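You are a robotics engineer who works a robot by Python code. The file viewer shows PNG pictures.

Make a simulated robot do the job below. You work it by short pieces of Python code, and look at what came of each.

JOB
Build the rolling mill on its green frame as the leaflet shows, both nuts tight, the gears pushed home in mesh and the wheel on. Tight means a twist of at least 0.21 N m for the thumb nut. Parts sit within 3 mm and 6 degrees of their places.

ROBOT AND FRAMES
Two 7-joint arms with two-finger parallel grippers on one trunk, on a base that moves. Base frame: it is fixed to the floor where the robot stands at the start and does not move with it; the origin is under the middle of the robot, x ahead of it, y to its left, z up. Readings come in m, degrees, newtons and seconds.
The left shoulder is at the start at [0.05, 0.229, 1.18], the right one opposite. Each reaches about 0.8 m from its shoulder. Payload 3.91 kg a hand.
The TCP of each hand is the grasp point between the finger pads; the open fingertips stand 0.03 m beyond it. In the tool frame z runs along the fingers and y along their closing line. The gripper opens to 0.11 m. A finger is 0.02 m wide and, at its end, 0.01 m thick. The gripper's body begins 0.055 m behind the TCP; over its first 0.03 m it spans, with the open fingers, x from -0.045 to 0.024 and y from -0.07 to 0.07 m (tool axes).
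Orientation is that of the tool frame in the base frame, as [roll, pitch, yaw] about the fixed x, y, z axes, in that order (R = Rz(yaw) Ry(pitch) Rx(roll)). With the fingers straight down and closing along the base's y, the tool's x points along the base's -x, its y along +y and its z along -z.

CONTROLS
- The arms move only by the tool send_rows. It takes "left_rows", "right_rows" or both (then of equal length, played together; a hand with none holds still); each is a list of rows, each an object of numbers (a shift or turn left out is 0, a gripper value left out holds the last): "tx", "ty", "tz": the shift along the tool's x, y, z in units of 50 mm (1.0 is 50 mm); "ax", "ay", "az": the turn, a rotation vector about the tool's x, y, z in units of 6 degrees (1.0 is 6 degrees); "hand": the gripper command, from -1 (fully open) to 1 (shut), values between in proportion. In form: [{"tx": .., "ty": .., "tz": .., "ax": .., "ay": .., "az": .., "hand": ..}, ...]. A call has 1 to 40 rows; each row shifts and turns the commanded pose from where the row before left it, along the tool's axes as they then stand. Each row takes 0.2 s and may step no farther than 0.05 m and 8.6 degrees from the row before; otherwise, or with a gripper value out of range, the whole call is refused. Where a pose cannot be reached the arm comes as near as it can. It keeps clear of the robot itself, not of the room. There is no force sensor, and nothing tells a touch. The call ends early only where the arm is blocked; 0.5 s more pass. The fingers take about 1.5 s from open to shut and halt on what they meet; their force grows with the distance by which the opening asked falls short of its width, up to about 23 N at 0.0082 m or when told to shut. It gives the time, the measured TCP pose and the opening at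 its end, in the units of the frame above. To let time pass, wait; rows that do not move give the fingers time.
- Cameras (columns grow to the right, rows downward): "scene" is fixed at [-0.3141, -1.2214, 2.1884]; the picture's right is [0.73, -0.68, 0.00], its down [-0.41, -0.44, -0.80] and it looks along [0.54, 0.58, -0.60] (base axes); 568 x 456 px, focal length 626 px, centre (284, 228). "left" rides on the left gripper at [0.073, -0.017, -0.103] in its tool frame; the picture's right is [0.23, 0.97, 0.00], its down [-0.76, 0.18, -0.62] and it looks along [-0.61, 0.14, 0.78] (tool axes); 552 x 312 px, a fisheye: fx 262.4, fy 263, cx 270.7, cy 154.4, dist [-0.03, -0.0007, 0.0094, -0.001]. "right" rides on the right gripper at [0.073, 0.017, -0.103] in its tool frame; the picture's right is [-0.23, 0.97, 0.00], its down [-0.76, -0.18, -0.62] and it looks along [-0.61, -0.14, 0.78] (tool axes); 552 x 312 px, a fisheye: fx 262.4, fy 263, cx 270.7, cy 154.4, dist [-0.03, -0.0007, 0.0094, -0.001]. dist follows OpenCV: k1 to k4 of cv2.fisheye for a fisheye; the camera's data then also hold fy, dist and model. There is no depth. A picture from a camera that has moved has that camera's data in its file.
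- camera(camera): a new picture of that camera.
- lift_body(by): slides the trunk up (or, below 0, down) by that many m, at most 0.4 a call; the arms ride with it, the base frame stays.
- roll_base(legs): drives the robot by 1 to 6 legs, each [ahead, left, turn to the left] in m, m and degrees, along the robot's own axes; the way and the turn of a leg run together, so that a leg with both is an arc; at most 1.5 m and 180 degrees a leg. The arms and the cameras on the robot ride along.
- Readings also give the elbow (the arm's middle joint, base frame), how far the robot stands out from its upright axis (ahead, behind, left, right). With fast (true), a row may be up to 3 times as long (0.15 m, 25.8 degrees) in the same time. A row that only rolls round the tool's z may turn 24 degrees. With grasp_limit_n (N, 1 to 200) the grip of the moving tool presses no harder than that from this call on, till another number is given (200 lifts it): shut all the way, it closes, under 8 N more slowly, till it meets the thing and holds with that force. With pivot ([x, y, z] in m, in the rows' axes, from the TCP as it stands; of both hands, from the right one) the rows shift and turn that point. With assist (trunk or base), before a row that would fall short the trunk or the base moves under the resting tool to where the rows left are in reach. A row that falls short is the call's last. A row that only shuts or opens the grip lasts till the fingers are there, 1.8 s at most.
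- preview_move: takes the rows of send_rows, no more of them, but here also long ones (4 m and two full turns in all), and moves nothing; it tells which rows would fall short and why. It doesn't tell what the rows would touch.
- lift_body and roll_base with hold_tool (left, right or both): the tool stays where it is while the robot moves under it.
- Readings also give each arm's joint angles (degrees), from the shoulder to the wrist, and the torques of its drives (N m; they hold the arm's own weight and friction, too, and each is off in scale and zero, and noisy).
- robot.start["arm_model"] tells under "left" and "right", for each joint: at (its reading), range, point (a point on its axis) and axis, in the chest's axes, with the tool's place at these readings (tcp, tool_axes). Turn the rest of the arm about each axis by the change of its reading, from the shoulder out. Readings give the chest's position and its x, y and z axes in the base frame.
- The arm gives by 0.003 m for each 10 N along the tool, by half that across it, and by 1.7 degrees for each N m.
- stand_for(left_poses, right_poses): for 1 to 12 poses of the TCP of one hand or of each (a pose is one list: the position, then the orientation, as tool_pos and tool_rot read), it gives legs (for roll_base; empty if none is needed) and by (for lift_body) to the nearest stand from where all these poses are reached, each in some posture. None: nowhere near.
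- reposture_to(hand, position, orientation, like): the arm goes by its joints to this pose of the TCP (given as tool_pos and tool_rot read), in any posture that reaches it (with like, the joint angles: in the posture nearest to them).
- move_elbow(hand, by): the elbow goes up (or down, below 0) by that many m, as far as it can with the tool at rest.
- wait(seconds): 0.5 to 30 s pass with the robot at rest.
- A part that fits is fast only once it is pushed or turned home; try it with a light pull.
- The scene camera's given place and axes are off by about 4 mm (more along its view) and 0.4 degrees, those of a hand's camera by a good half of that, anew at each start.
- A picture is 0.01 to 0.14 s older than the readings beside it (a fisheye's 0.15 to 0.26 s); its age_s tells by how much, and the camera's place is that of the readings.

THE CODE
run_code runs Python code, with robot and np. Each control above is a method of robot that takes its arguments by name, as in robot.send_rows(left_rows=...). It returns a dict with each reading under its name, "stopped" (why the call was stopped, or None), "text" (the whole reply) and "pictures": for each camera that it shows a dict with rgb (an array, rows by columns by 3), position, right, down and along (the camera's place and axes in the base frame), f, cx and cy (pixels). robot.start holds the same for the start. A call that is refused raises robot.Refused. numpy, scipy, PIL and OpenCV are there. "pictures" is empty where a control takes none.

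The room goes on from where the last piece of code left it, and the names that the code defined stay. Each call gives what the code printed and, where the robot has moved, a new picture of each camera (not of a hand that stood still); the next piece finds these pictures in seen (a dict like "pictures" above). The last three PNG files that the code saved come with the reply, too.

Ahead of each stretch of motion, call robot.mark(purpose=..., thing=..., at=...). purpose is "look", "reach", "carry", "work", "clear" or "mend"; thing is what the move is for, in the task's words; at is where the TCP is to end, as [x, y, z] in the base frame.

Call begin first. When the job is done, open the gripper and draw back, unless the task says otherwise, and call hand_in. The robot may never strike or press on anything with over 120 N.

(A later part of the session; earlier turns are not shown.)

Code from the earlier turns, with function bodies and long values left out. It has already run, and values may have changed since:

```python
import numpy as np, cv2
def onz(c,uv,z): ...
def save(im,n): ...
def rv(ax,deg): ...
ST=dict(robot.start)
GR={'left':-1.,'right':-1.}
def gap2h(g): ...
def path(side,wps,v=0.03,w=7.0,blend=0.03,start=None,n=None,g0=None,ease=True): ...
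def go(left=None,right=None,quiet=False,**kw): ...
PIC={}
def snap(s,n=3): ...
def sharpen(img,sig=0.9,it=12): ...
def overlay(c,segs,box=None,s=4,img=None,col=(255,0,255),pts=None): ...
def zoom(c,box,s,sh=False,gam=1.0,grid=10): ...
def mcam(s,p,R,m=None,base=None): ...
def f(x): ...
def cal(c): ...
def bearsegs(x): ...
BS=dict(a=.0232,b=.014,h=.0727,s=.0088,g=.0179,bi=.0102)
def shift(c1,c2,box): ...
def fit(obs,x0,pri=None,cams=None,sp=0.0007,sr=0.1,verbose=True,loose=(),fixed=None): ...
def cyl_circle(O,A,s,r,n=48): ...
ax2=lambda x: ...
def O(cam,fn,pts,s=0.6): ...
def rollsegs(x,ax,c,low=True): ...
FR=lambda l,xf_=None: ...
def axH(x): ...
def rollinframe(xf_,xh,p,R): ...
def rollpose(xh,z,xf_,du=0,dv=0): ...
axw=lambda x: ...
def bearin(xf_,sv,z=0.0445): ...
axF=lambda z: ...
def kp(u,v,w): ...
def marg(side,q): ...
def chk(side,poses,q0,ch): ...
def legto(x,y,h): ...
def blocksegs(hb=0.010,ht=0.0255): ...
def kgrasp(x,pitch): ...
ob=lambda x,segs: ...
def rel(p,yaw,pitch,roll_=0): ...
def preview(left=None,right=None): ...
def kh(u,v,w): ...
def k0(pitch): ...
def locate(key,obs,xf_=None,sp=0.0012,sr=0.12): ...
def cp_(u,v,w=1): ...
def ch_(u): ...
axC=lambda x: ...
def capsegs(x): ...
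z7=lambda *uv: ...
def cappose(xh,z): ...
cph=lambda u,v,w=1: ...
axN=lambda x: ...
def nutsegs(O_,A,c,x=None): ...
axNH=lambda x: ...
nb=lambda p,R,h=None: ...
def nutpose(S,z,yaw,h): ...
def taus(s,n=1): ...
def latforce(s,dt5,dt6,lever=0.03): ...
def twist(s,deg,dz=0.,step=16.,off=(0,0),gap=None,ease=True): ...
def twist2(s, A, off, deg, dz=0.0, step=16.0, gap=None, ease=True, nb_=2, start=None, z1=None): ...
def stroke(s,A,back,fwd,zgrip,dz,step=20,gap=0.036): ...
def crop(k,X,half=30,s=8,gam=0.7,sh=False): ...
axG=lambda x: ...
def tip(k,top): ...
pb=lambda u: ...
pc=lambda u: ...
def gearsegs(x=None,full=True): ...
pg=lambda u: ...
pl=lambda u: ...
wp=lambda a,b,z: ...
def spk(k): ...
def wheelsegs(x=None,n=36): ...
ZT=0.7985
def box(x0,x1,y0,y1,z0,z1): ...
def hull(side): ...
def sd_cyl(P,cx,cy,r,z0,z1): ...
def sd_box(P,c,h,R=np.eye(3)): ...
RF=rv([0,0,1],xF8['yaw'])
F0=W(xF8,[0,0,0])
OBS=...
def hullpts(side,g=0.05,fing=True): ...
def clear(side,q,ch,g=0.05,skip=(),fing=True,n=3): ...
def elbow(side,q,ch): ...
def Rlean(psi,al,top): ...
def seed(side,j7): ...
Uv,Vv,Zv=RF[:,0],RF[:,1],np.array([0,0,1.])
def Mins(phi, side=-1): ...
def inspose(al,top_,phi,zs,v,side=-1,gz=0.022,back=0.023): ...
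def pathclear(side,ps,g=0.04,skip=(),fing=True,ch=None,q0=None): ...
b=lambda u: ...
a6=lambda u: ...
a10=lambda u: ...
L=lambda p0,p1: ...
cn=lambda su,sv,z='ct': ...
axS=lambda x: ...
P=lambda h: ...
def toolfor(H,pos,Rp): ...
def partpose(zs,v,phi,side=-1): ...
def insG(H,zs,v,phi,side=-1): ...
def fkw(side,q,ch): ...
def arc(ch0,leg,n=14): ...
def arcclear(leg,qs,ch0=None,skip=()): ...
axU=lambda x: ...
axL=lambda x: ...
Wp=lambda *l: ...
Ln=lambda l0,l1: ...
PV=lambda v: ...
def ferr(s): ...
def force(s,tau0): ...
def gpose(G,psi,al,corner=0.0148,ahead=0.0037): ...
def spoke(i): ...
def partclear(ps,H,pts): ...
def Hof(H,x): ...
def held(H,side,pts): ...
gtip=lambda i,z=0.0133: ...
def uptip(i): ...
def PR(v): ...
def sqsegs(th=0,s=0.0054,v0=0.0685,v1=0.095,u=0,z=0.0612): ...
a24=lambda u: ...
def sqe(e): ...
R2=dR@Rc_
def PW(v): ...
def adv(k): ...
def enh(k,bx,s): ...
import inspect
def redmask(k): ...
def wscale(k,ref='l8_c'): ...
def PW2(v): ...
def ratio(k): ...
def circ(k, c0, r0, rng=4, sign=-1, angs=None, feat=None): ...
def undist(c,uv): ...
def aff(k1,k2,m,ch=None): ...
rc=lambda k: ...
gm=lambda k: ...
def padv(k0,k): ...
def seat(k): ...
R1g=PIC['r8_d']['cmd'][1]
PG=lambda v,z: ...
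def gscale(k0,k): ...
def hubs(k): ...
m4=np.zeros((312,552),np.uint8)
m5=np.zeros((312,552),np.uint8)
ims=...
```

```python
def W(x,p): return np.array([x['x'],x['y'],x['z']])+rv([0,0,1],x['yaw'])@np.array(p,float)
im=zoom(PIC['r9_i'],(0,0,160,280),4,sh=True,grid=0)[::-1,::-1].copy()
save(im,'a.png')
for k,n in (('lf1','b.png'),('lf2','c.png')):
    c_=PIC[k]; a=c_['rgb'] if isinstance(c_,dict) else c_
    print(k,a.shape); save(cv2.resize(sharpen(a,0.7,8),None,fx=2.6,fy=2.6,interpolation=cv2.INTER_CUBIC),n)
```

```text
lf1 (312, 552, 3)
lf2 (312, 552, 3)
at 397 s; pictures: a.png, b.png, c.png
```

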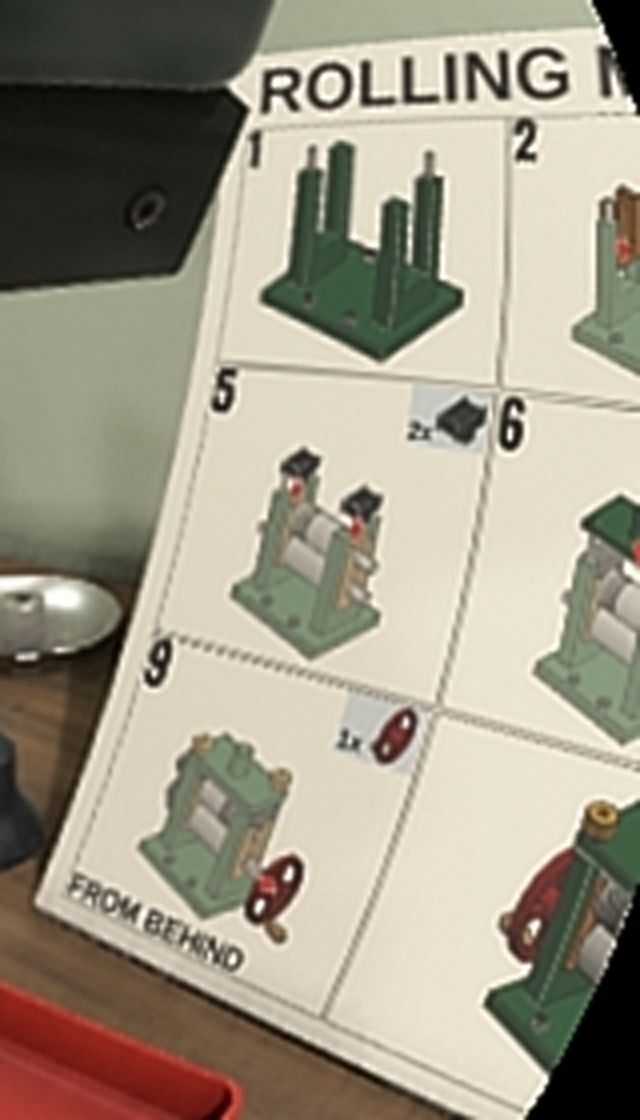

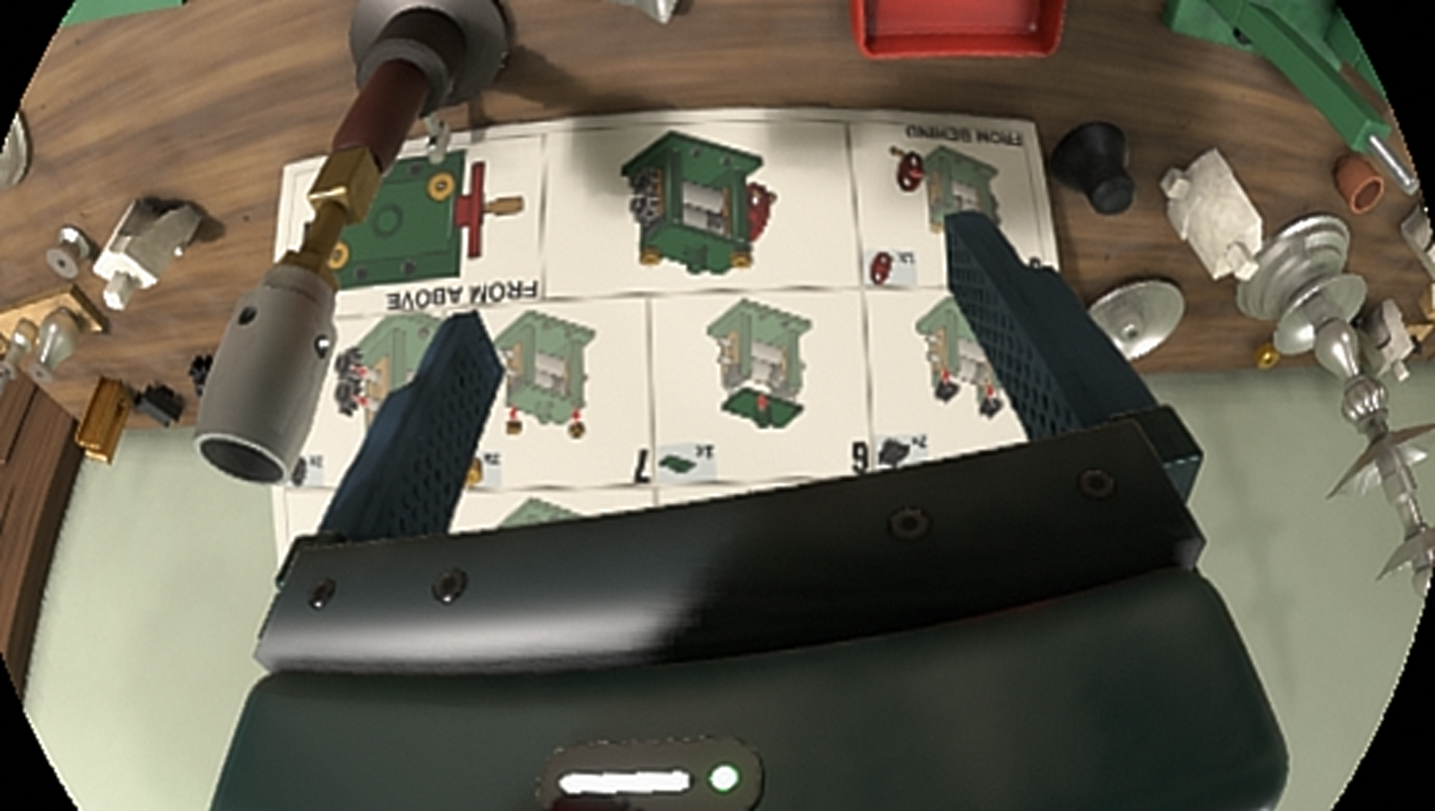

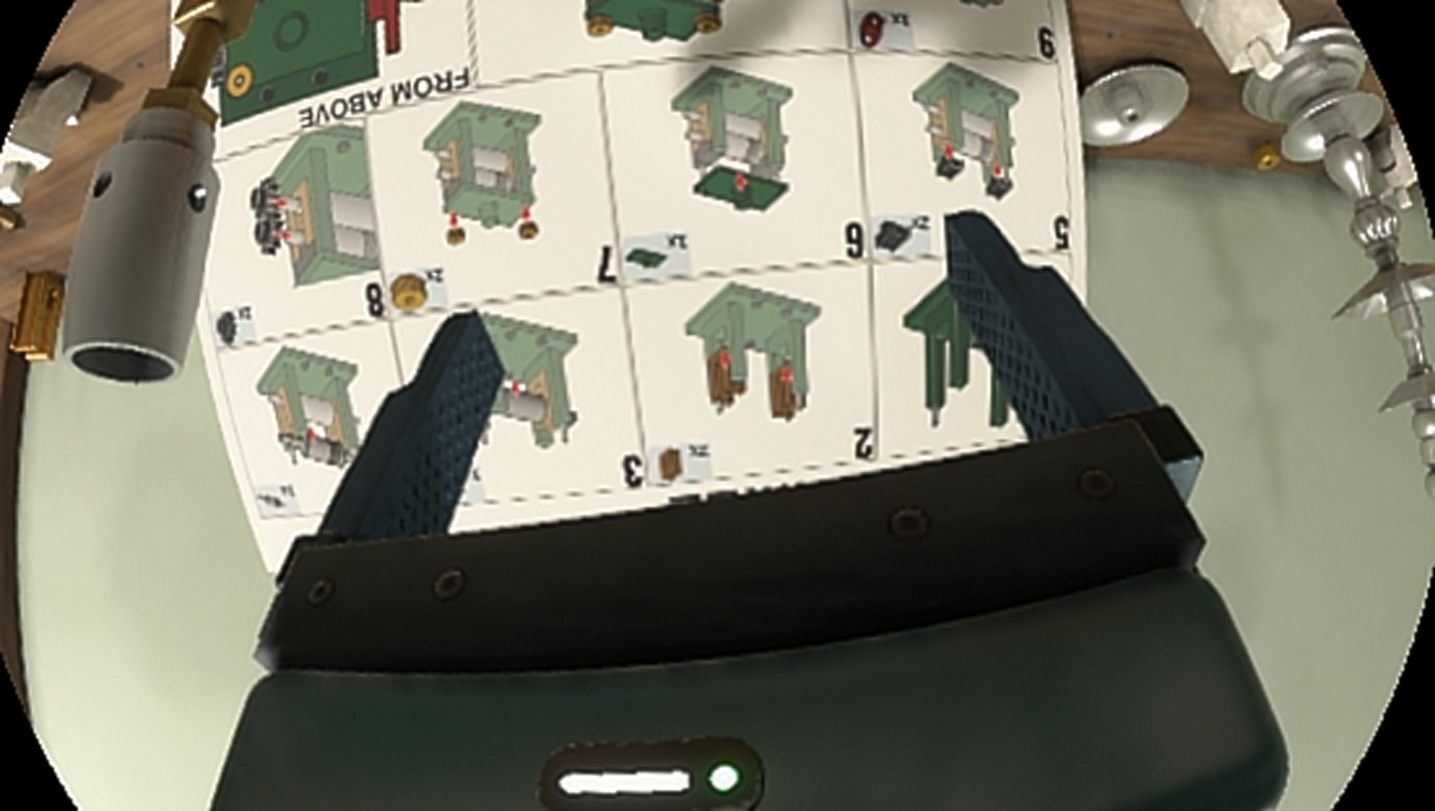

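```python
AX=F0+RF@np.array([-0.0002,0,0.0613])
dh=np.array([0,0,-0.003])
def HS(v,th,off=(0,0,0)):
    Q=rv(Vv,th); return AX+Q@(PW2(v)+dh-AX)+RF@np.array(off,float), Q@R2
def swing(v0,v1,t0,t1,h0,h1=None,step=7.0,off0=(0,0,0),off1=(0,0,0)):
    N=int(np.ceil(abs(t1-t0)/step))+2; k=np.arange(N); w=np.minimum(1,np.minimum(k+1,N-k)/3.); f=np.cumsum(w)/w.sum()
    h1=h0 if h1 is None else h1
    return [(*HS(v0+(v1-v0)*s,t0+(t1-t0)*s,np.array(off0)*(1-s)+np.array(off1)*s),h0+(h1-h0)*s) for s in f]
def tipclear(ps,g):
    pts=np.array([[x,sg*(g/2+t),z] for sg in(1,-1) for x in(-.01,.01) for t,z in((0,0.034),(0.01,0.034),(0.018,0.01))])
    P_=np.vstack([pts@R.T+p for p,R,h in ps]); print('  tips above table',round(P_[:,2].min()-ZT,4),'min v',round(((P_-F0)@Vv).min(),4),'ring',round(OBS['ring'](P_).min(),3),'cup',round(OBS['cup'](P_).min(),3))
print(Vv, rv(Vv,45)@np.array([0,0,1.]))
for th in (60,45,-45,-60):
    ps=swing(0.0725,0.0685,0,th,0.)
    print('theta',th); q=pathclear('left',ps,g=0.102,skip=('frame',)); tipclear(ps,0.102)
    ps2=swing(0.099,0.099,th,th-np.sign(th)*90,1.); pathclear('left',[(*HS(0.099,th),1.)]+ps2,g=0.09,skip=('frame',),q0=q); tipclear(ps2,0.09)
```

```text
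[-0.06022571  0.99818478  0.        ] [0.70582323 0.04258601 0.70710678]
theta 60
left 11 rows; end q [  77.   53. -122.   77.  -12.   79.  110.] err 0.0 margin 25 [((0.004, 10), 'cup'), ((0.006, 10), 'table'), ((0.013, 10), 'ring'), ((0.019, 10), 'figB'), ((0.061, 9), 'lamp')]
  tips above table 0.0029 min v 0.0685 ring 0.067 cup 0.045
left 16 rows; end q [  67.   86. -112.  114.   -9.   25.   22.] err 0.0 margin 24 [((0.002, 0), 'ring'), ((0.006, 0), 'figB'), ((0.011, 0), 'table'), ((0.027, 0), 'cup'), ((0.065, 0), 'lamp')]
  tips above table 0.0087 min v 0.099 ring 0.036 cup 0.047
theta 45
left 9 rows; end q [  80.   59. -121.   86.  -18.   69.  103.] err 0.0 margin 26 [((0.019, 8), 'table'), ((0.026, 8), 'ring'), ((0.027, 8), 'cup'), ((0.045, 8), 'figB'), ((0.072, 8), 'lamp')]
  tips above table 0.0106 min v 0.0685 ring 0.07 cup 0.045
left 16 rows; end q [  57.   86. -108.  115.   18.   25.  -20.] err 0.0 margin 26 [((0.015, 15), 'ring'), ((0.019, 15), 'table'), ((0.036, 0), 'figB'), ((0.042, 0), 'cup'), ((0.077, 0), 'lamp')]
  tips above table 0.0122 min v 0.099 ring 0.04 cup 0.047
theta -45
left 9 rows; end q [ 44.  83. -93. 118.  20.  19. -23.] err 0.0 margin 26 [((0.015, 7), 'ring'), ((0.015, 8), 'table'), ((0.052, 0), 'cup'), ((0.083, 8), 'knob'), ((0.104, 0), 'figC')]
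  tips above table 0.0078 min v 0.0685 ring 0.081 cup 0.05
left 16 rows; end q [  69.   64. -106.   83.  -26.   75.  106.] err 0.0 margin 29 [((0.015, 0), 'ring'), ((0.019, 0), 'table'), ((0.036, 15), 'figB'), ((0.042, 15), 'cup'), ((0.077, 15), 'lamp')]
  tips above table 0.0134 min v 0.099 ring 0.039 cup 0.047
theta -60
left 11 rows; end q [ 32.  81. -86. 116.  41.  27. -59.] err 0.0 margin 26 [((0.003, 10), 'table'), ((0.009, 10), 'ring'), ((0.053, 0), 'cup'), ((0.079, 10), 'knob'), ((0.104, 0), 'figC')]
  tips above table 0.0008 min v 0.0685 ring 0.074 cup 0.05
left 16 rows; end q [ 66.  70. -99.  92. -33.  66.  99.] err 0.0 margin 29 [((0.008, 0), 'table'), ((0.01, 0), 'ring'), ((0.046, 13), 'cup'), ((0.066, 15), 'figB'), ((0.081, 15), 'lamp')]
  tips above table 0.0073 min v 0.099 ring 0.044 cup 0.047
at 397 s; pictures: none, as the robot has not moved
```

```python
Sg=[cyl_circle(np.array([0.60,0.535,ZT]),np.array([0,0,1.]),h_,0.055) for h_ in (0,0.02)]+[cyl_circle(np.array([0.72,0.44,ZT]),np.array([0,0,1.]),h_,0.02) for h_ in (0,0.045)]
o1=overlay(cal(PIC['l7_f']),Sg,(200,0,360,110),5)
o2=overlay(cal(PIC['l3_e']),Sg,(250,40,410,150),5)
o3=overlay(cal(PIC['l8_a']),Sg,(330,0,540,110),5)
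save(np.hstack([o1,o2]),'a.png'); save(o3,'b.png')
ps=swing(0.0725,0.0685,0,45,GR['left'],gap2h(0.102))
ps+=path('left',[HS(0.099,45)],start=ps[-1][:2],v=0.01)
ps+=swing(0.099,0.099,45,-45,ps[-1][2])
r=preview(left=ps)
```

```text
every row is in reach
at 397 s; pictures: scene, a.png, b.png
```

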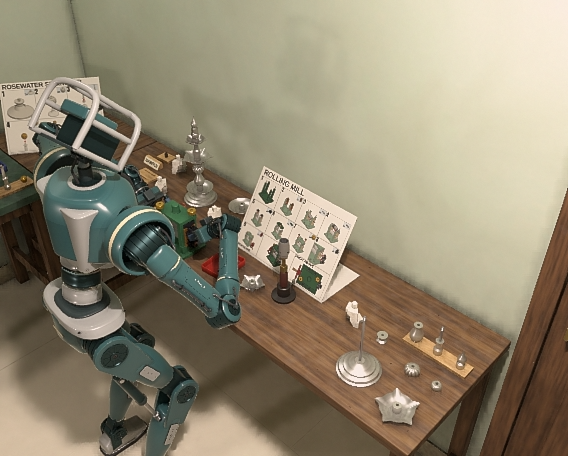

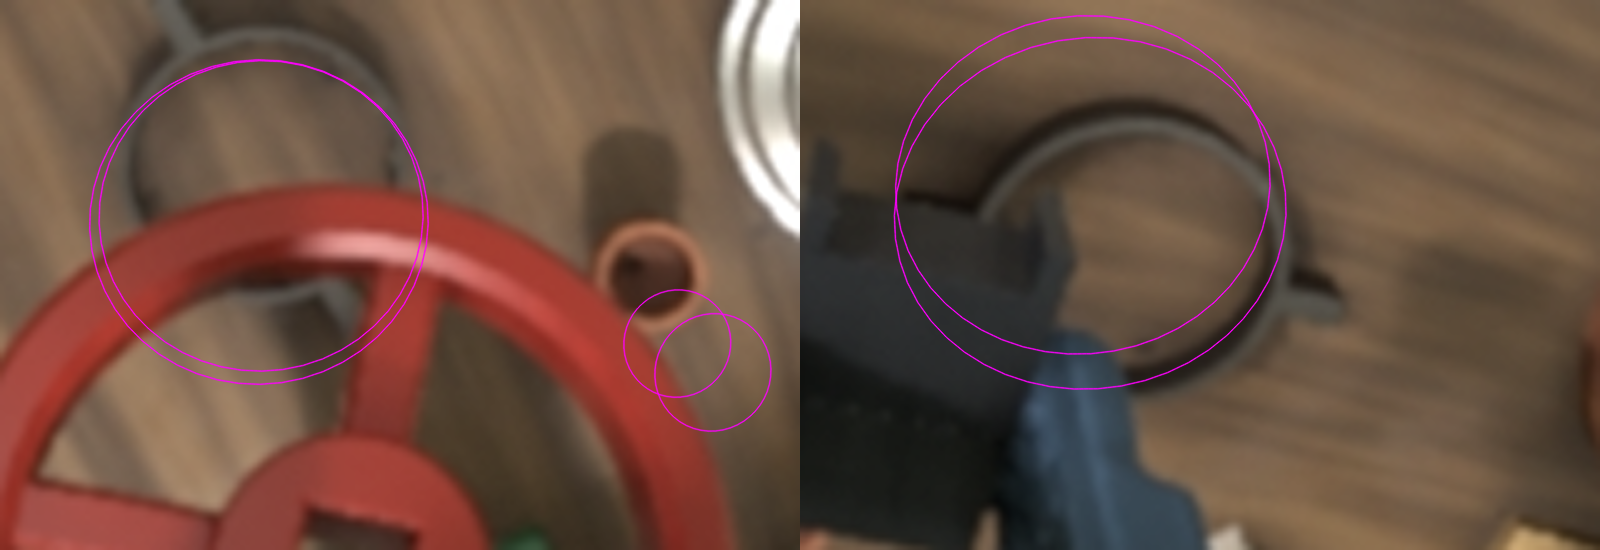

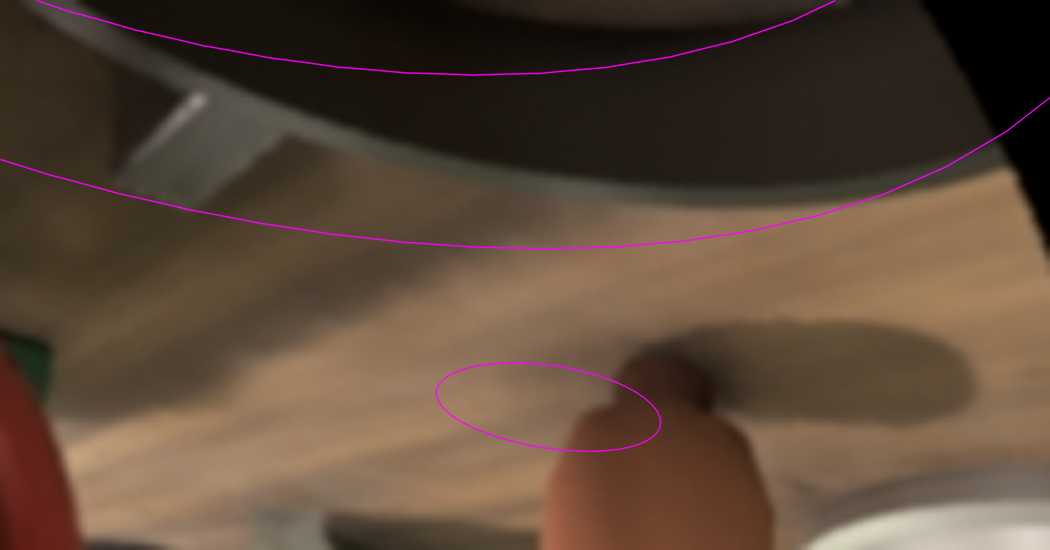

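```python
Cc={k:cal(PIC[k]) for k in ['l7_f','l3_e','l8_a','l9_j','l9_p']}
def zp(b,s,X,Y): return (b[0]+(X+.5)/s-.5,b[1]+(Y+.5)/s-.5)
ez=np.array([0,0,1.])
top=lambda x:cyl_circle(np.array([x['x'],x['y'],ZT]),ez,x['h'],x['r']); bot=lambda x:cyl_circle(np.array([x['x'],x['y'],ZT]),ez,0,x['r']-0.0015); boto=lambda x:cyl_circle(np.array([x['x'],x['y'],ZT]),ez,0,x['r']+0.0015)
obs=[('l7_f',top,zp((200,0),5,*p_)) for p_ in [(130,160),(160,75),(265,32),(370,85),(275,297)]]
obs+=[('l3_e',top,zp((250,40),5,p_[0]-800,p_[1])) for p_ in [(985,215),(1060,140),(1135,122),(1230,160),(1285,250)]]+[('l3_e',boto,zp((250,40),5,335,100))]
obs+=[('l8_a',top,zp((330,0),5,*p_)) for p_ in [(100,45),(300,127),(500,178),(700,197),(900,182),(1005,157)]]+[('l8_a',bot,zp((330,0),5,*p_)) for p_ in [(500,15),(650,28),(800,15)]]
xr_,_=fit(obs,dict(x=0.615,y=0.545,r=0.046,h=0.02),cams=Cc,sp=0.0015,sr=0.15)
for p_ in [(120,178),(200,205),(285,135),(205,100)]: print('lug',onz(Cc['l8_a'],zp((330,0),5,*p_),ZT+xr_['h']).round(4))
cr=lambda x:np.array([x['x'],x['y'],ZT+x['h']])
xc_,_=fit([('l7_f',cr,zp((200,0),5,650,275)),('l9_j',cr,(473,119)),('l9_p',cr,(512,115))],dict(x=0.73,y=0.45,h=0.045),cams=Cc,sp=0.0015,sr=0.15)
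save(cv2.resize(PIC['l9_j']['rgb'],None,fx=2,fy=2,interpolation=cv2.INTER_CUBIC),'a.png')
```

```text
x 0.6097±0.0012, y 0.5505±0.0012, r 0.0451±0.0005, h 0.0168±0.0004
res rms 0.77 big []
   [('l3_e', [-1.1, -0.3, -0.6], [-0.04, 0.08, 0.01]), ('l7_f', [0.4, -0.8, 0.4], [-0.06, -0.03, 0.01]), ('l8_a', [0.6, 1.1, -3.0], [0.02, -0.0, 0.01])]
lug [0.6155 0.4793 0.8153]
lug [0.6244 0.4803 0.8153]
lug [0.6221 0.499  0.8153]
lug [0.6136 0.4988 0.8153]
x 0.7103±0.0021, y 0.4733±0.0016, h 0.0367±0.0013
res rms 0.26 big []
   [('l7_f', [-0.6, -1.3, 0.2], [-0.09, 0.04, -0.03]), ('l9_j', [0.2, 0.4, -0.4], [0.01, 0.01, 0.01]), ('l9_p', [0.4, 0.8, 0.2], [0.0, -0.01, 0.02])]
at 397 s; pictures: a.png
```

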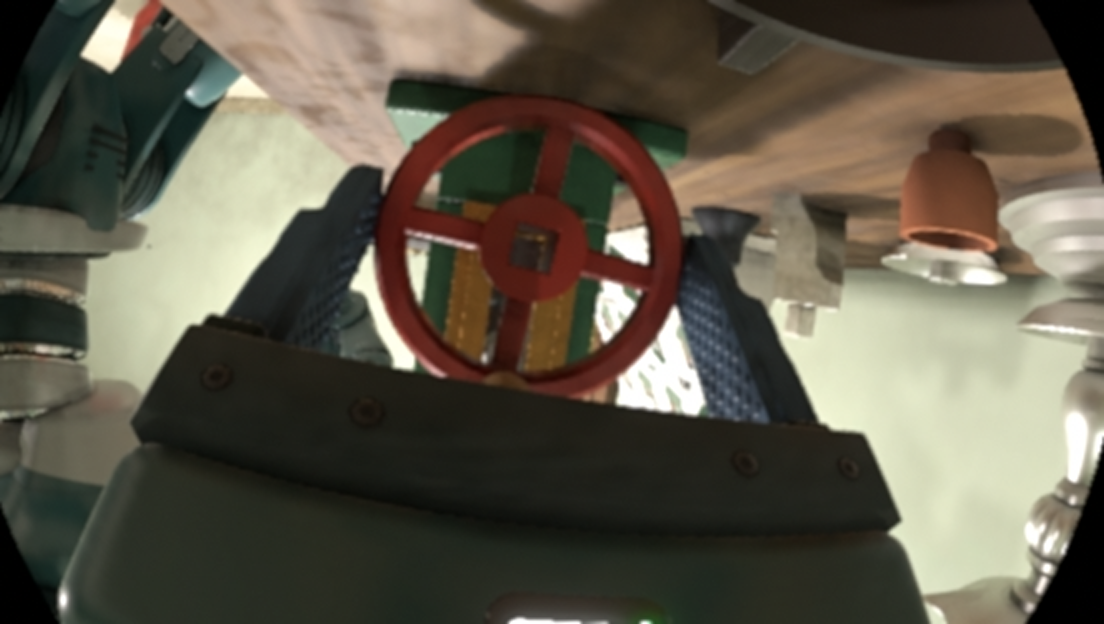

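```python
OBS['ring']=lambda P:np.minimum(sd_cyl(P,0.61,0.5505,0.049,0,0.019),np.minimum(sd_cyl(P,0.62,0.485,0.009,0,0.019),sd_cyl(P,0.618,0.497,0.009,0,0.019)))
OBS['cup']=lambda P:sd_cyl(P,0.710,0.473,0.019,0,0.042)
fg=lambda x:np.array([x['x'],x['y'],ZT+x['h']])
xg_,_=fit([('l9_j',fg,(400,168)),('l9_p',fg,(417,169)),('l7_f',fg,(378,112),2.0)],dict(x=0.76,y=0.38,h=0.06),cams=Cc,sp=0.0015,sr=0.15)
print(OBS['figB'](np.array([[xg_['x'],xg_['y'],ZT+0.03]])),OBS['figC'](np.array([[xg_['x'],xg_['y'],ZT+0.03]])),OBS['figA'](np.array([[xg_['x'],xg_['y'],ZT+0.03]])))
for t0,t1 in ((45,-45),(43,-47),(-45,45)):
    ps=swing(0.0725,0.0685,0,t0,0.)
    print('theta',t0); q=pathclear('left',ps,g=0.102,skip=('frame',)); tipclear(ps,0.102)
    ps2=[(*HS(0.085,t0),1.),(*HS(0.099,t0),1.)]+swing(0.099,0.099,t0,t1,1.)+[(*HS(0.085,t1),1.),(*HS(0.062,t1),1.)]; pathclear('left',ps2,g=0.102,skip=('frame',),q0=q); tipclear(ps2,0.09)
save(cv2.resize(PIC['l7_f']['rgb'],None,fx=2,fy=2,interpolation=cv2.INTER_CUBIC),'a.png')
```

```text
x 0.7468±0.0040, y 0.3565±0.0046, h 0.0780±0.0012
res rms 1.56 big [('l7_f', (378, 112), np.float64(3.6))]
   [('l7_f', [-1.0, -0.9, 0.2], [-0.07, 0.06, -0.05]), ('l9_j', [-0.1, -0.1, -0.4], [0.02, 0.01, -0.0]), ('l9_p', [1.1, 1.0, 0.2], [-0.01, -0.01, 0.06])]
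[0.26253891] [0.00718074] [0.38024025]
theta 45
left 9 rows; end q [  80.   59. -121.   86.  -18.   69.  103.] err 0.0 margin 26 [((0.018, 8), 'cup'), ((0.019, 8), 'table'), ((0.03, 8), 'ring'), ((0.045, 8), 'figB'), ((0.072, 8), 'lamp')]
  tips above table 0.0106 min v 0.0685 ring 0.062 cup 0.055
left 19 rows; end q [  55.   82. -105.  118.   27.   18.  -29.] err 0.0 margin 26 [((0.015, 16), 'table'), ((0.016, 17), 'ring'), ((0.019, 0), 'cup'), ((0.036, 1), 'figB'), ((0.071, 0), 'lamp')]
  tips above table 0.0122 min v 0.062 ring 0.031 cup 0.047
theta 43
left 9 rows; end q [  80.   60. -121.   87.  -19.   67.  102.] err 0.0 margin 26 [((0.02, 8), 'cup'), ((0.021, 8), 'table'), ((0.032, 0), 'ring'), ((0.049, 8), 'figB'), ((0.074, 8), 'lamp')]
  tips above table 0.0119 min v 0.0685 ring 0.062 cup 0.055
left 19 rows; end q [  54.   82. -105.  118.   31.   19.  -35.] err 0.0 margin 26 [((0.013, 16), 'table'), ((0.015, 17), 'ring'), ((0.021, 0), 'cup'), ((0.04, 1), 'figB'), ((0.074, 0), 'lamp')]
  tips above table 0.0113 min v 0.062 ring 0.032 cup 0.047
theta -45
left 9 rows; end q [ 44.  83. -93. 118.  20.  19. -23.] err 0.0 margin 26 [((0.015, 8), 'table'), ((0.016, 7), 'ring'), ((0.059, 0), 'cup'), ((0.083, 8), 'knob'), ((0.104, 0), 'figC')]
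  tips above table 0.0078 min v 0.0685 ring 0.081 cup 0.059
left 19 rows; end q [  69.   61. -105.   86.  -27.   70.  109.] err 0.0 margin 28 [((0.015, 0), 'table'), ((0.016, 0), 'ring'), ((0.019, 17), 'cup'), ((0.036, 16), 'figB'), ((0.069, 18), 'lamp')]
  tips above table 0.0122 min v 0.062 ring 0.031 cup 0.047
at 397 s; pictures: a.png
```

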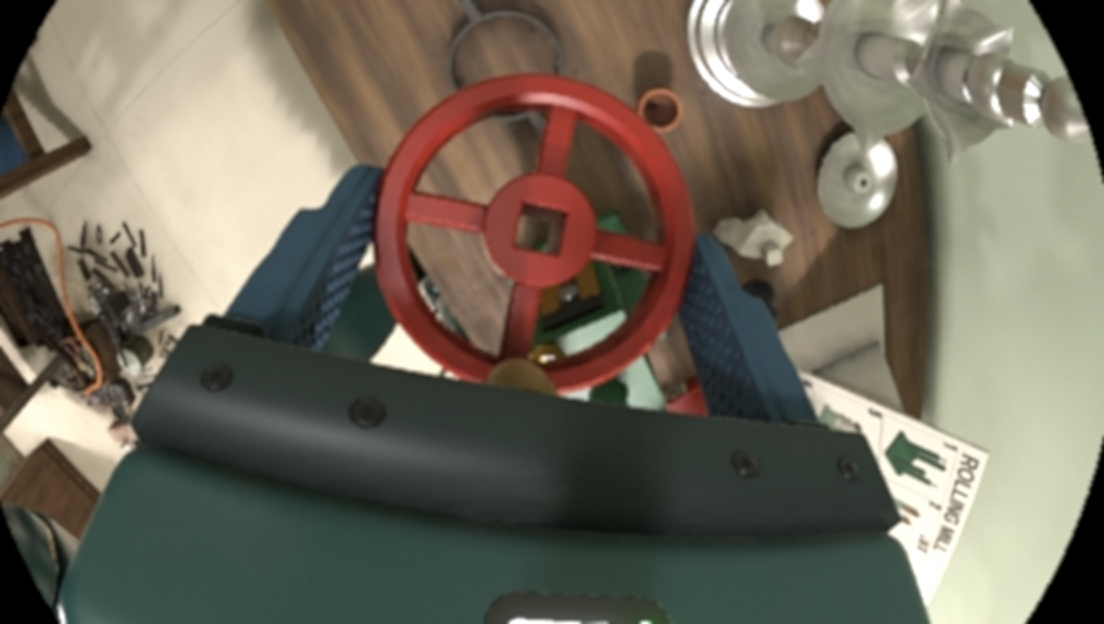

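```python
gx,gy=np.meshgrid(np.arange(0.4,1.0,0.004),np.arange(0.2,0.9,0.004)); Pg=np.c_[gx.ravel(),gy.ravel(),np.full(gx.size,ZT+0.02)]
Sg=[]
for k in ['figA','figB','figC','figD','lamp','cup']:
    d_=OBS[k](Pg); ins=Pg[d_<=0.0005]
    if len(ins)==0: print(k,'none'); continue
    c0=ins.mean(0); r0=np.sqrt(len(ins)*0.004**2/np.pi); zs=np.arange(0,0.6,0.002); h0=zs[OBS[k](np.c_[np.full(len(zs),c0[0]),np.full(len(zs),c0[1]),ZT+zs])<=0.0005].max()
    print(k,c0.round(3),round(r0,3),round(h0,3)); Sg+=[cyl_circle(np.array([c0[0],c0[1],ZT]),ez,h_,r0) for h_ in (0,h0)]
ims=[overlay(cal(PIC[k]),Sg,None,2) for k in ['r3_e','l5_a','l7_f']]
save(np.vstack(ims),'a.png')
```

```text
figA [0.88  0.73  0.819] 0.025 0.08
figB [0.73  0.636 0.819] 0.027 0.082
figC [0.755 0.31  0.818] 0.041 0.1
figD none
lamp [0.828 0.506 0.818] 0.067 0.36
cup [0.71  0.473 0.819] 0.02 0.042
at 397 s; pictures: a.png
```

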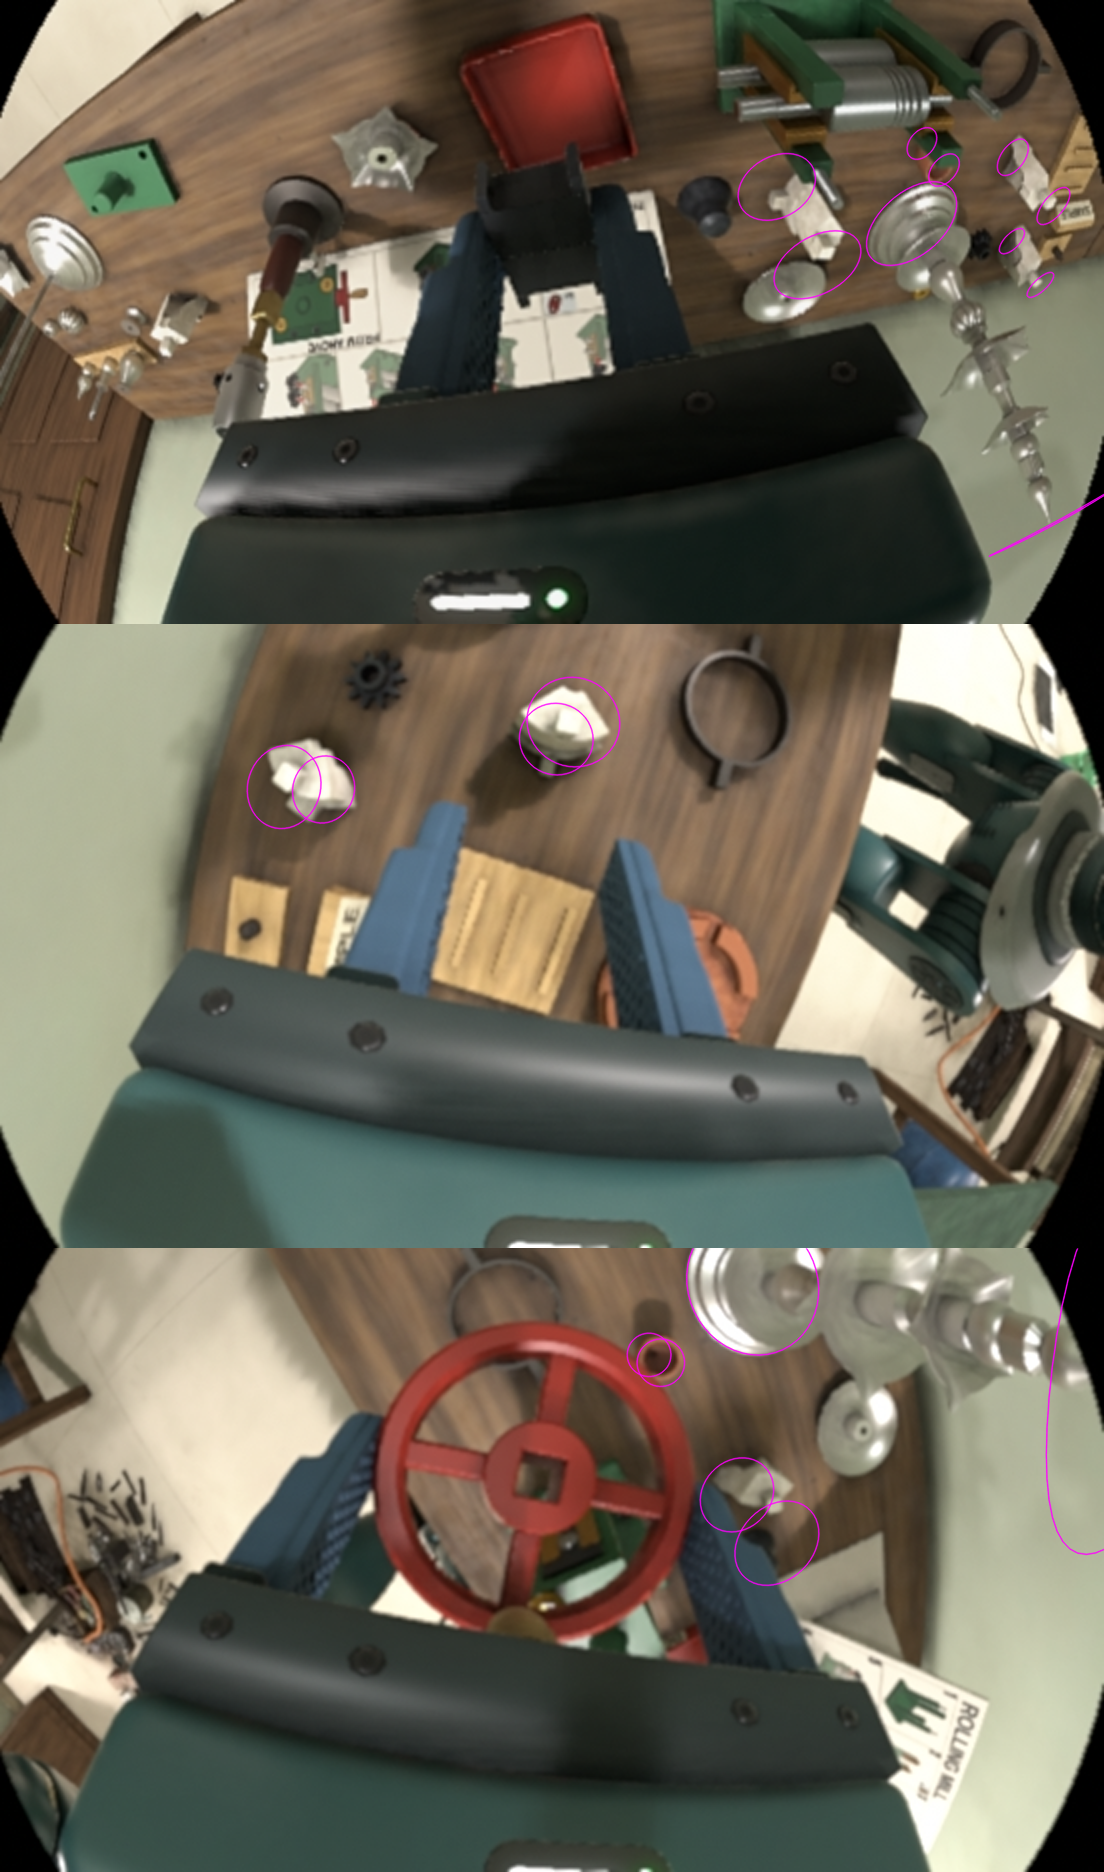

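```python
robot.mark(purpose='mend',thing='wheel',at=HS(0.0685,-45)[0].tolist())
psL=swing(0.0725,0.0685,0,-45,GR['left'],gap2h(0.103),step=6.5)
pRp=PG(-0.185,0.185)
psR=path('right',[(PG(-0.150,0.128),R1g,0.05),(pRp,R1g,0.06)],n=len(psL))
pathclear('right',psR,g=0.06,skip=('frame','upgear'))
go(left=psL,right=psR)
PIC['lA_a']=snap('left',3)
save(cv2.resize(PIC['lA_a']['rgb'],None,fx=2,fy=2,interpolation=cv2.INTER_CUBIC),'a.png')
```

```text
right 9 rows; end q [ 31.  35. -33. 117. -92.  79. 141.] err 0.0 margin 27 [((0.049, 0), 'knob'), ((0.07, 0), 'star'), ((0.072, 0), 'tray'), ((0.073, 8), 'burner'), ((0.088, 0), 'dknob')]
left t 399.2 pos [0.5788 0.4169 0.87  ] err mm [ 0.1  0.4 -0. ] rot err [ 0.14 -0.01  0.07] gap 0.104 
   q [41.4, 82.8, -90.6, 117.7, 19.0, 18.6, -22.1] tau [8.18, 6.76, 6.08, 3.69, 0.11, 1.2, 0.12]
right t 399.2 pos [0.6082 0.1288 0.984 ] err mm [ 0.6 -1.5  0.5] rot err [ 0.2  -0.13  0.02] gap 0.06 
   q [31.2, 35.2, -32.8, 117.2, -91.6, 78.8, 140.8] tau [9.37, 3.54, 4.31, 3.66, 0.32, -0.78, -0.04]
   chest [0.2313, 0.1906, 1.1834] base [0.2316, 0.1914, -0.5]
at 399 s; pictures: scene, right, left, a.png
```

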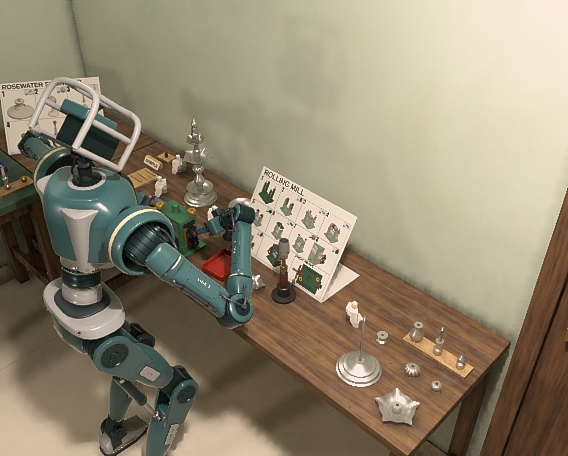

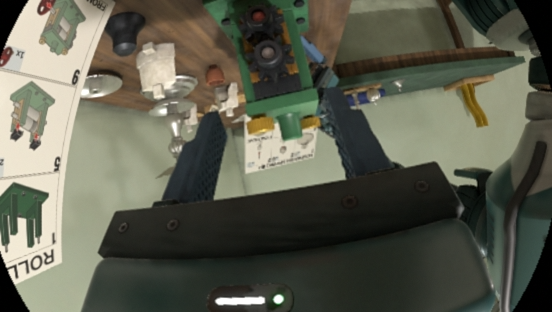

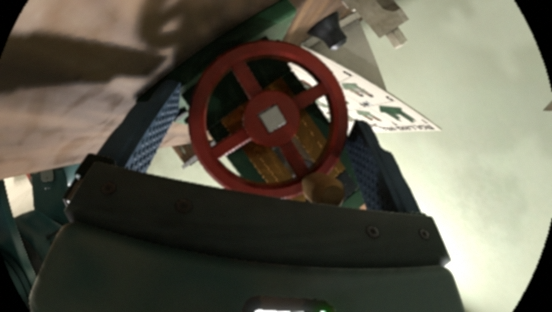

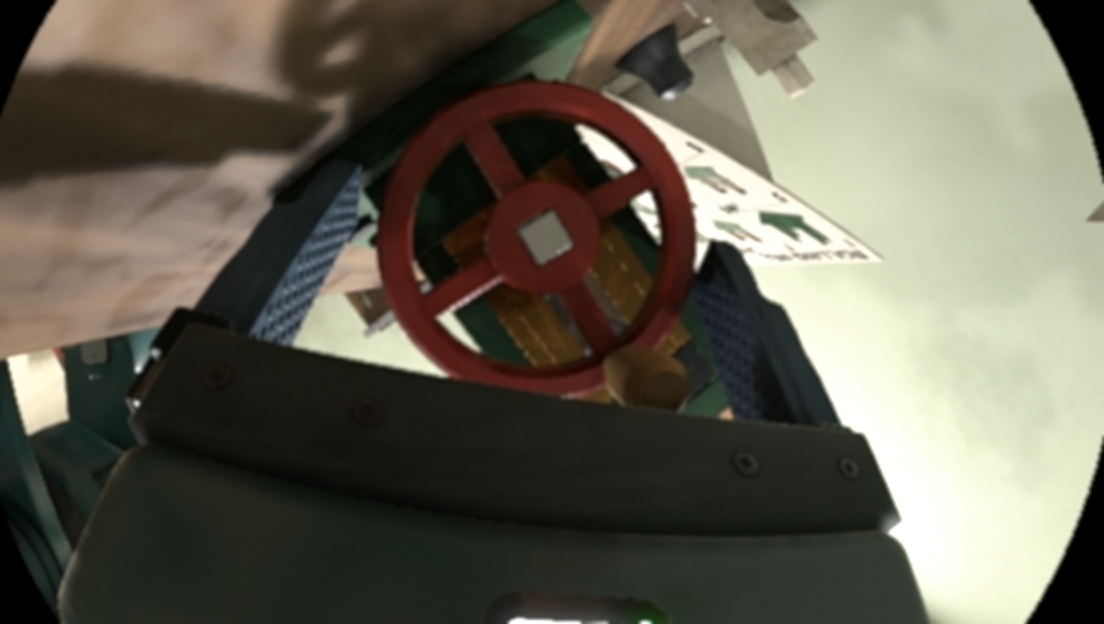

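```python
def sqcentre(k,c0,thr=None):
    im=PIC[k]['rgb'].astype(np.float32); red=(im[...,0]-im[...,1])/(im[...,0]+im[...,1]+10)
    x0,y0=int(c0[0])-19,int(c0[1])-19; r_=cv2.resize(red[y0:y0+39,x0:x0+39],None,fx=8,fy=8,interpolation=cv2.INTER_CUBIC)
    t=(np.median(r_[140:172,140:172])+np.median(r_[150:160,4:20]))/2
    n_,lab=cv2.connectedComponents((r_<t).astype(np.uint8)); M_=lab==lab[156,156]; ys,xs_=np.nonzero(M_)
    rect=cv2.minAreaRect(np.c_[xs_,ys].astype(np.float32))
    return np.array([x0+(xs_.mean()+.5)/8-.5,y0+(ys.mean()+.5)/8-.5]),round(np.sqrt(M_.sum())/8,2),round(rect[2],1)
def intool(k,uv,vplane=0.0935):
    c=PIC[k]; p,R=c['cmd']; cm_=mcam('left',p,R,base=c); d=undist(c,[uv])[0]; D=d[0]*cm_['right']+d[1]*cm_['down']+d[2]*cm_['along']
    t=(vplane-(cm_['position']-F0)@Vv)/(D@Vv); X=cm_['position']+t*D; return (R.T@(X-p)*1000).round(2),(RF.T@(X-F0)*1000).round(2)
for k,c0 in [('l8_n',(272,112)),('l9_g',(267,123)),('l9_n',(267,123)),('l9_p',(269,121)),('lA_a',(272,118))]:
    s_=sqcentre(k,c0); print(k,s_,intool(k,s_[0]))
```

```text
l8_n (array([272.14263477, 111.95315165]), np.float64(22.44), 11.9) (array([15.11, -0.76,  4.93]), array([-0.64, 93.5 , 63.91]))
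l9_g (array([266.94678458, 123.97237692]), np.float64(21.78), 13.3) (array([ 0.36,  0.  , 17.81]), array([-0.19, 93.5 , 62.69]))
l9_n (array([267.00465143, 123.75321676]), np.float64(21.86), 13.7) (array([ 3.58, -0.64, 12.75]), array([-1.31, 93.5 , 64.41]))
l9_p (array([269.25062922, 121.29898188]), np.float64(21.93), 14.3) (array([ 2.47,  0.76, 17.45]), array([ 0.15, 93.5 , 62.7 ]))
lA_a (array([272.12564465, 118.15609651]), np.float64(22.56), 59.4) (array([ 6.06,  1.45, 15.07]), array([-1.00e-02,  9.35e+01,  6.34e+01]))
at 399 s; pictures: none, as the robot has not moved
```

```python
AX=F0+RF@np.array([-0.0003,0,0.0632])
robot.mark(purpose='mend',thing='wheel',at=HS(0.0985,45)[0].tolist())
go(left=[(*HS(0.0685,-45),gap2h(0.097)),(*HS(0.0685,-45),1.0)])
PIC['lA_b']=snap('left',3); s_=sqcentre('lA_b',(270,118)); print(s_,intool('lA_b',s_[0]),ferr('left'))
save(cv2.resize(PIC['lA_b']['rgb'],None,fx=2,fy=2,interpolation=cv2.INTER_CUBIC),'a.png')
if 0.087<ST['left_finger_gap']<0.092:
    ps=path('left',[HS(0.1035,-45,(0,0,0.0006))],v=0.012)
    ps=ps[:-1]+swing(0.1035,0.1005,-45,45,1.0,step=7.5,off0=(0,0,0.0006),off1=(0,0,0.0008))
    go(left=ps)
    PIC['lA_c']=snap('left',4)
    save(cv2.resize(PIC['lA_c']['rgb'],None,fx=2,fy=2,interpolation=cv2.INTER_CUBIC),'b.png')
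    bx=(250,98,290,138); save(np.hstack([zoom(PIC['lA_c'],bx,12,gam=0.7),enh('lA_c',bx,12)]),'c.png')
```

```text
left t 400.6 pos [0.5791 0.4157 0.8711] err mm [-0.9 -0.9  0.4] rot err [ 0.14 -0.01  0.07] gap 0.0893 
   q [41.6, 82.8, -90.6, 117.9, 18.7, 18.4, -21.7] tau [7.2, 7.18, 6.14, 3.83, 0.27, 1.22, 0.04]
   chest [0.2313, 0.1906, 1.1834] base [0.2316, 0.1914, -0.5]
(array([269.91121818, 117.07791842]), np.float64(22.88), 59.0) (array([ 6.31,  0.22, 15.25]), array([ 0.72, 93.5 , 62.92])) [-0.9 -0.8  0.4]
left t 404.6 pos [0.5962 0.4501 0.8699] err mm [-0.1  0.5 -1.9] rot err [-0.15  0.16 -0.15] gap 0.0893 
   q [68.0, 63.8, -103.5, 83.1, -27.2, 75.8, 106.8] tau [15.79, 3.81, 8.33, 1.51, 1.97, 1.25, 0.11]
   chest [0.2303, 0.1913, 1.1824] base [0.2316, 0.1914, -0.5]
at 405 s; pictures: scene, left, a.png, b.png, c.png
```

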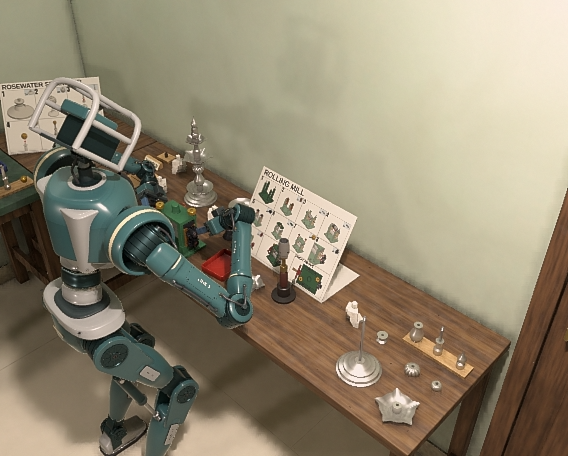

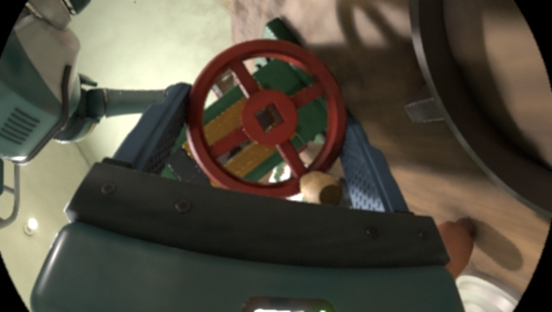

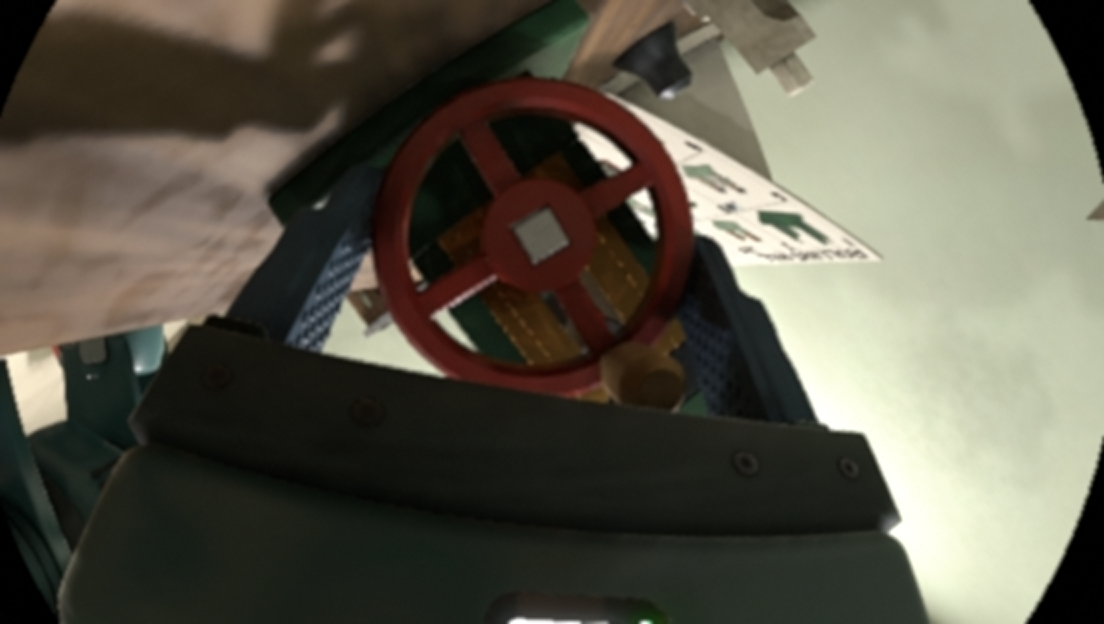

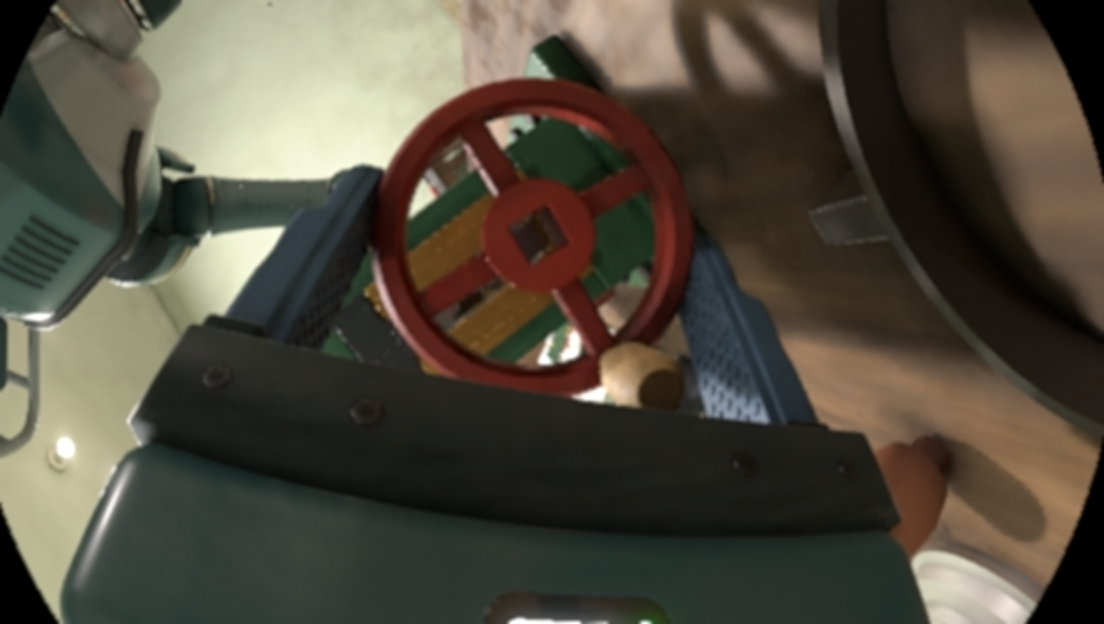

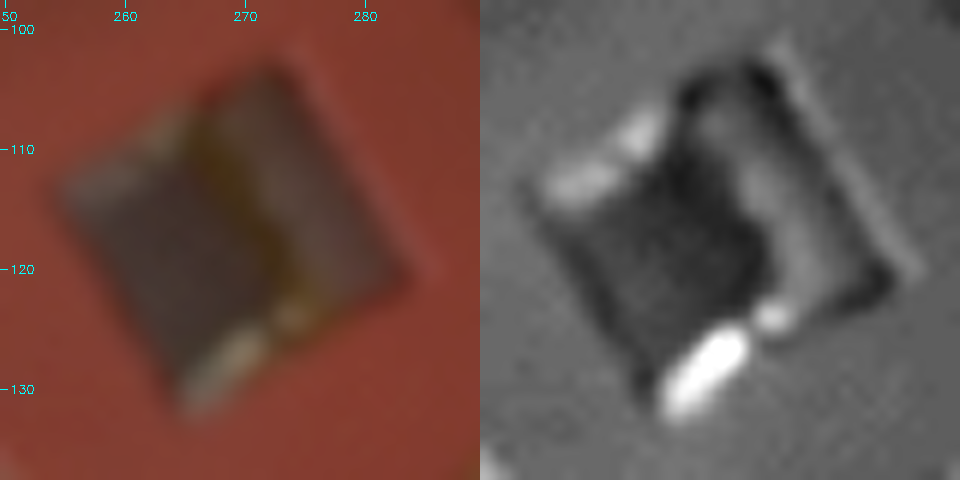

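```python
def camcmd(k): c=PIC[k]; return mcam('left',*c['cmd'],base=c)
def fsegs(du=0,dz=0):
    O_=F0+RF@np.array([du,0,dz]); S=[]
    for su in(1,-1):
        S.append(np.array([[su*0.0337,0.0621,0.014],[su*0.0337,0.0621,0.137]]))
        S.append(np.array([[su*0.0088,0.0666,0.1172],[su*0.0232,0.0666,0.1172],[su*0.0232,0.0666,0.0445],[0,0.0666,0.0445]]))
        S.append(np.array([[su*0.0088,0.0666,0.1172],[su*0.0088,0.0666,0.07]]))
    S.append(np.array([[-.0586,.0728,0],[.0586,.0728,0],[.0586,.0728,.014],[-.0586,.0728,.014],[-.0586,.0728,0]]))
    return [s@RF.T+O_ for s in S]
g7=lambda k:zoom(PIC[k],(0,0,552,312),1,gam=0.6,grid=0)
save(overlay(camcmd('lA_c'),fsegs(0,0.0019),(160,10,360,200),6,img=g7('lA_c')),'a.png')
save(overlay(camcmd('lA_b'),fsegs(0,0.0019),(130,0,370,205),5,img=zoom(PIC['lA_b'],(0,0,552,312),1,gam=0.45,grid=0)),'b.png')
save(overlay(camcmd('l9_l'),fsegs(0,0.0019),(170,20,370,200),6,img=g7('l9_l')),'c.png')
```

```text
at 405 s; pictures: a.png, b.png, c.png
```

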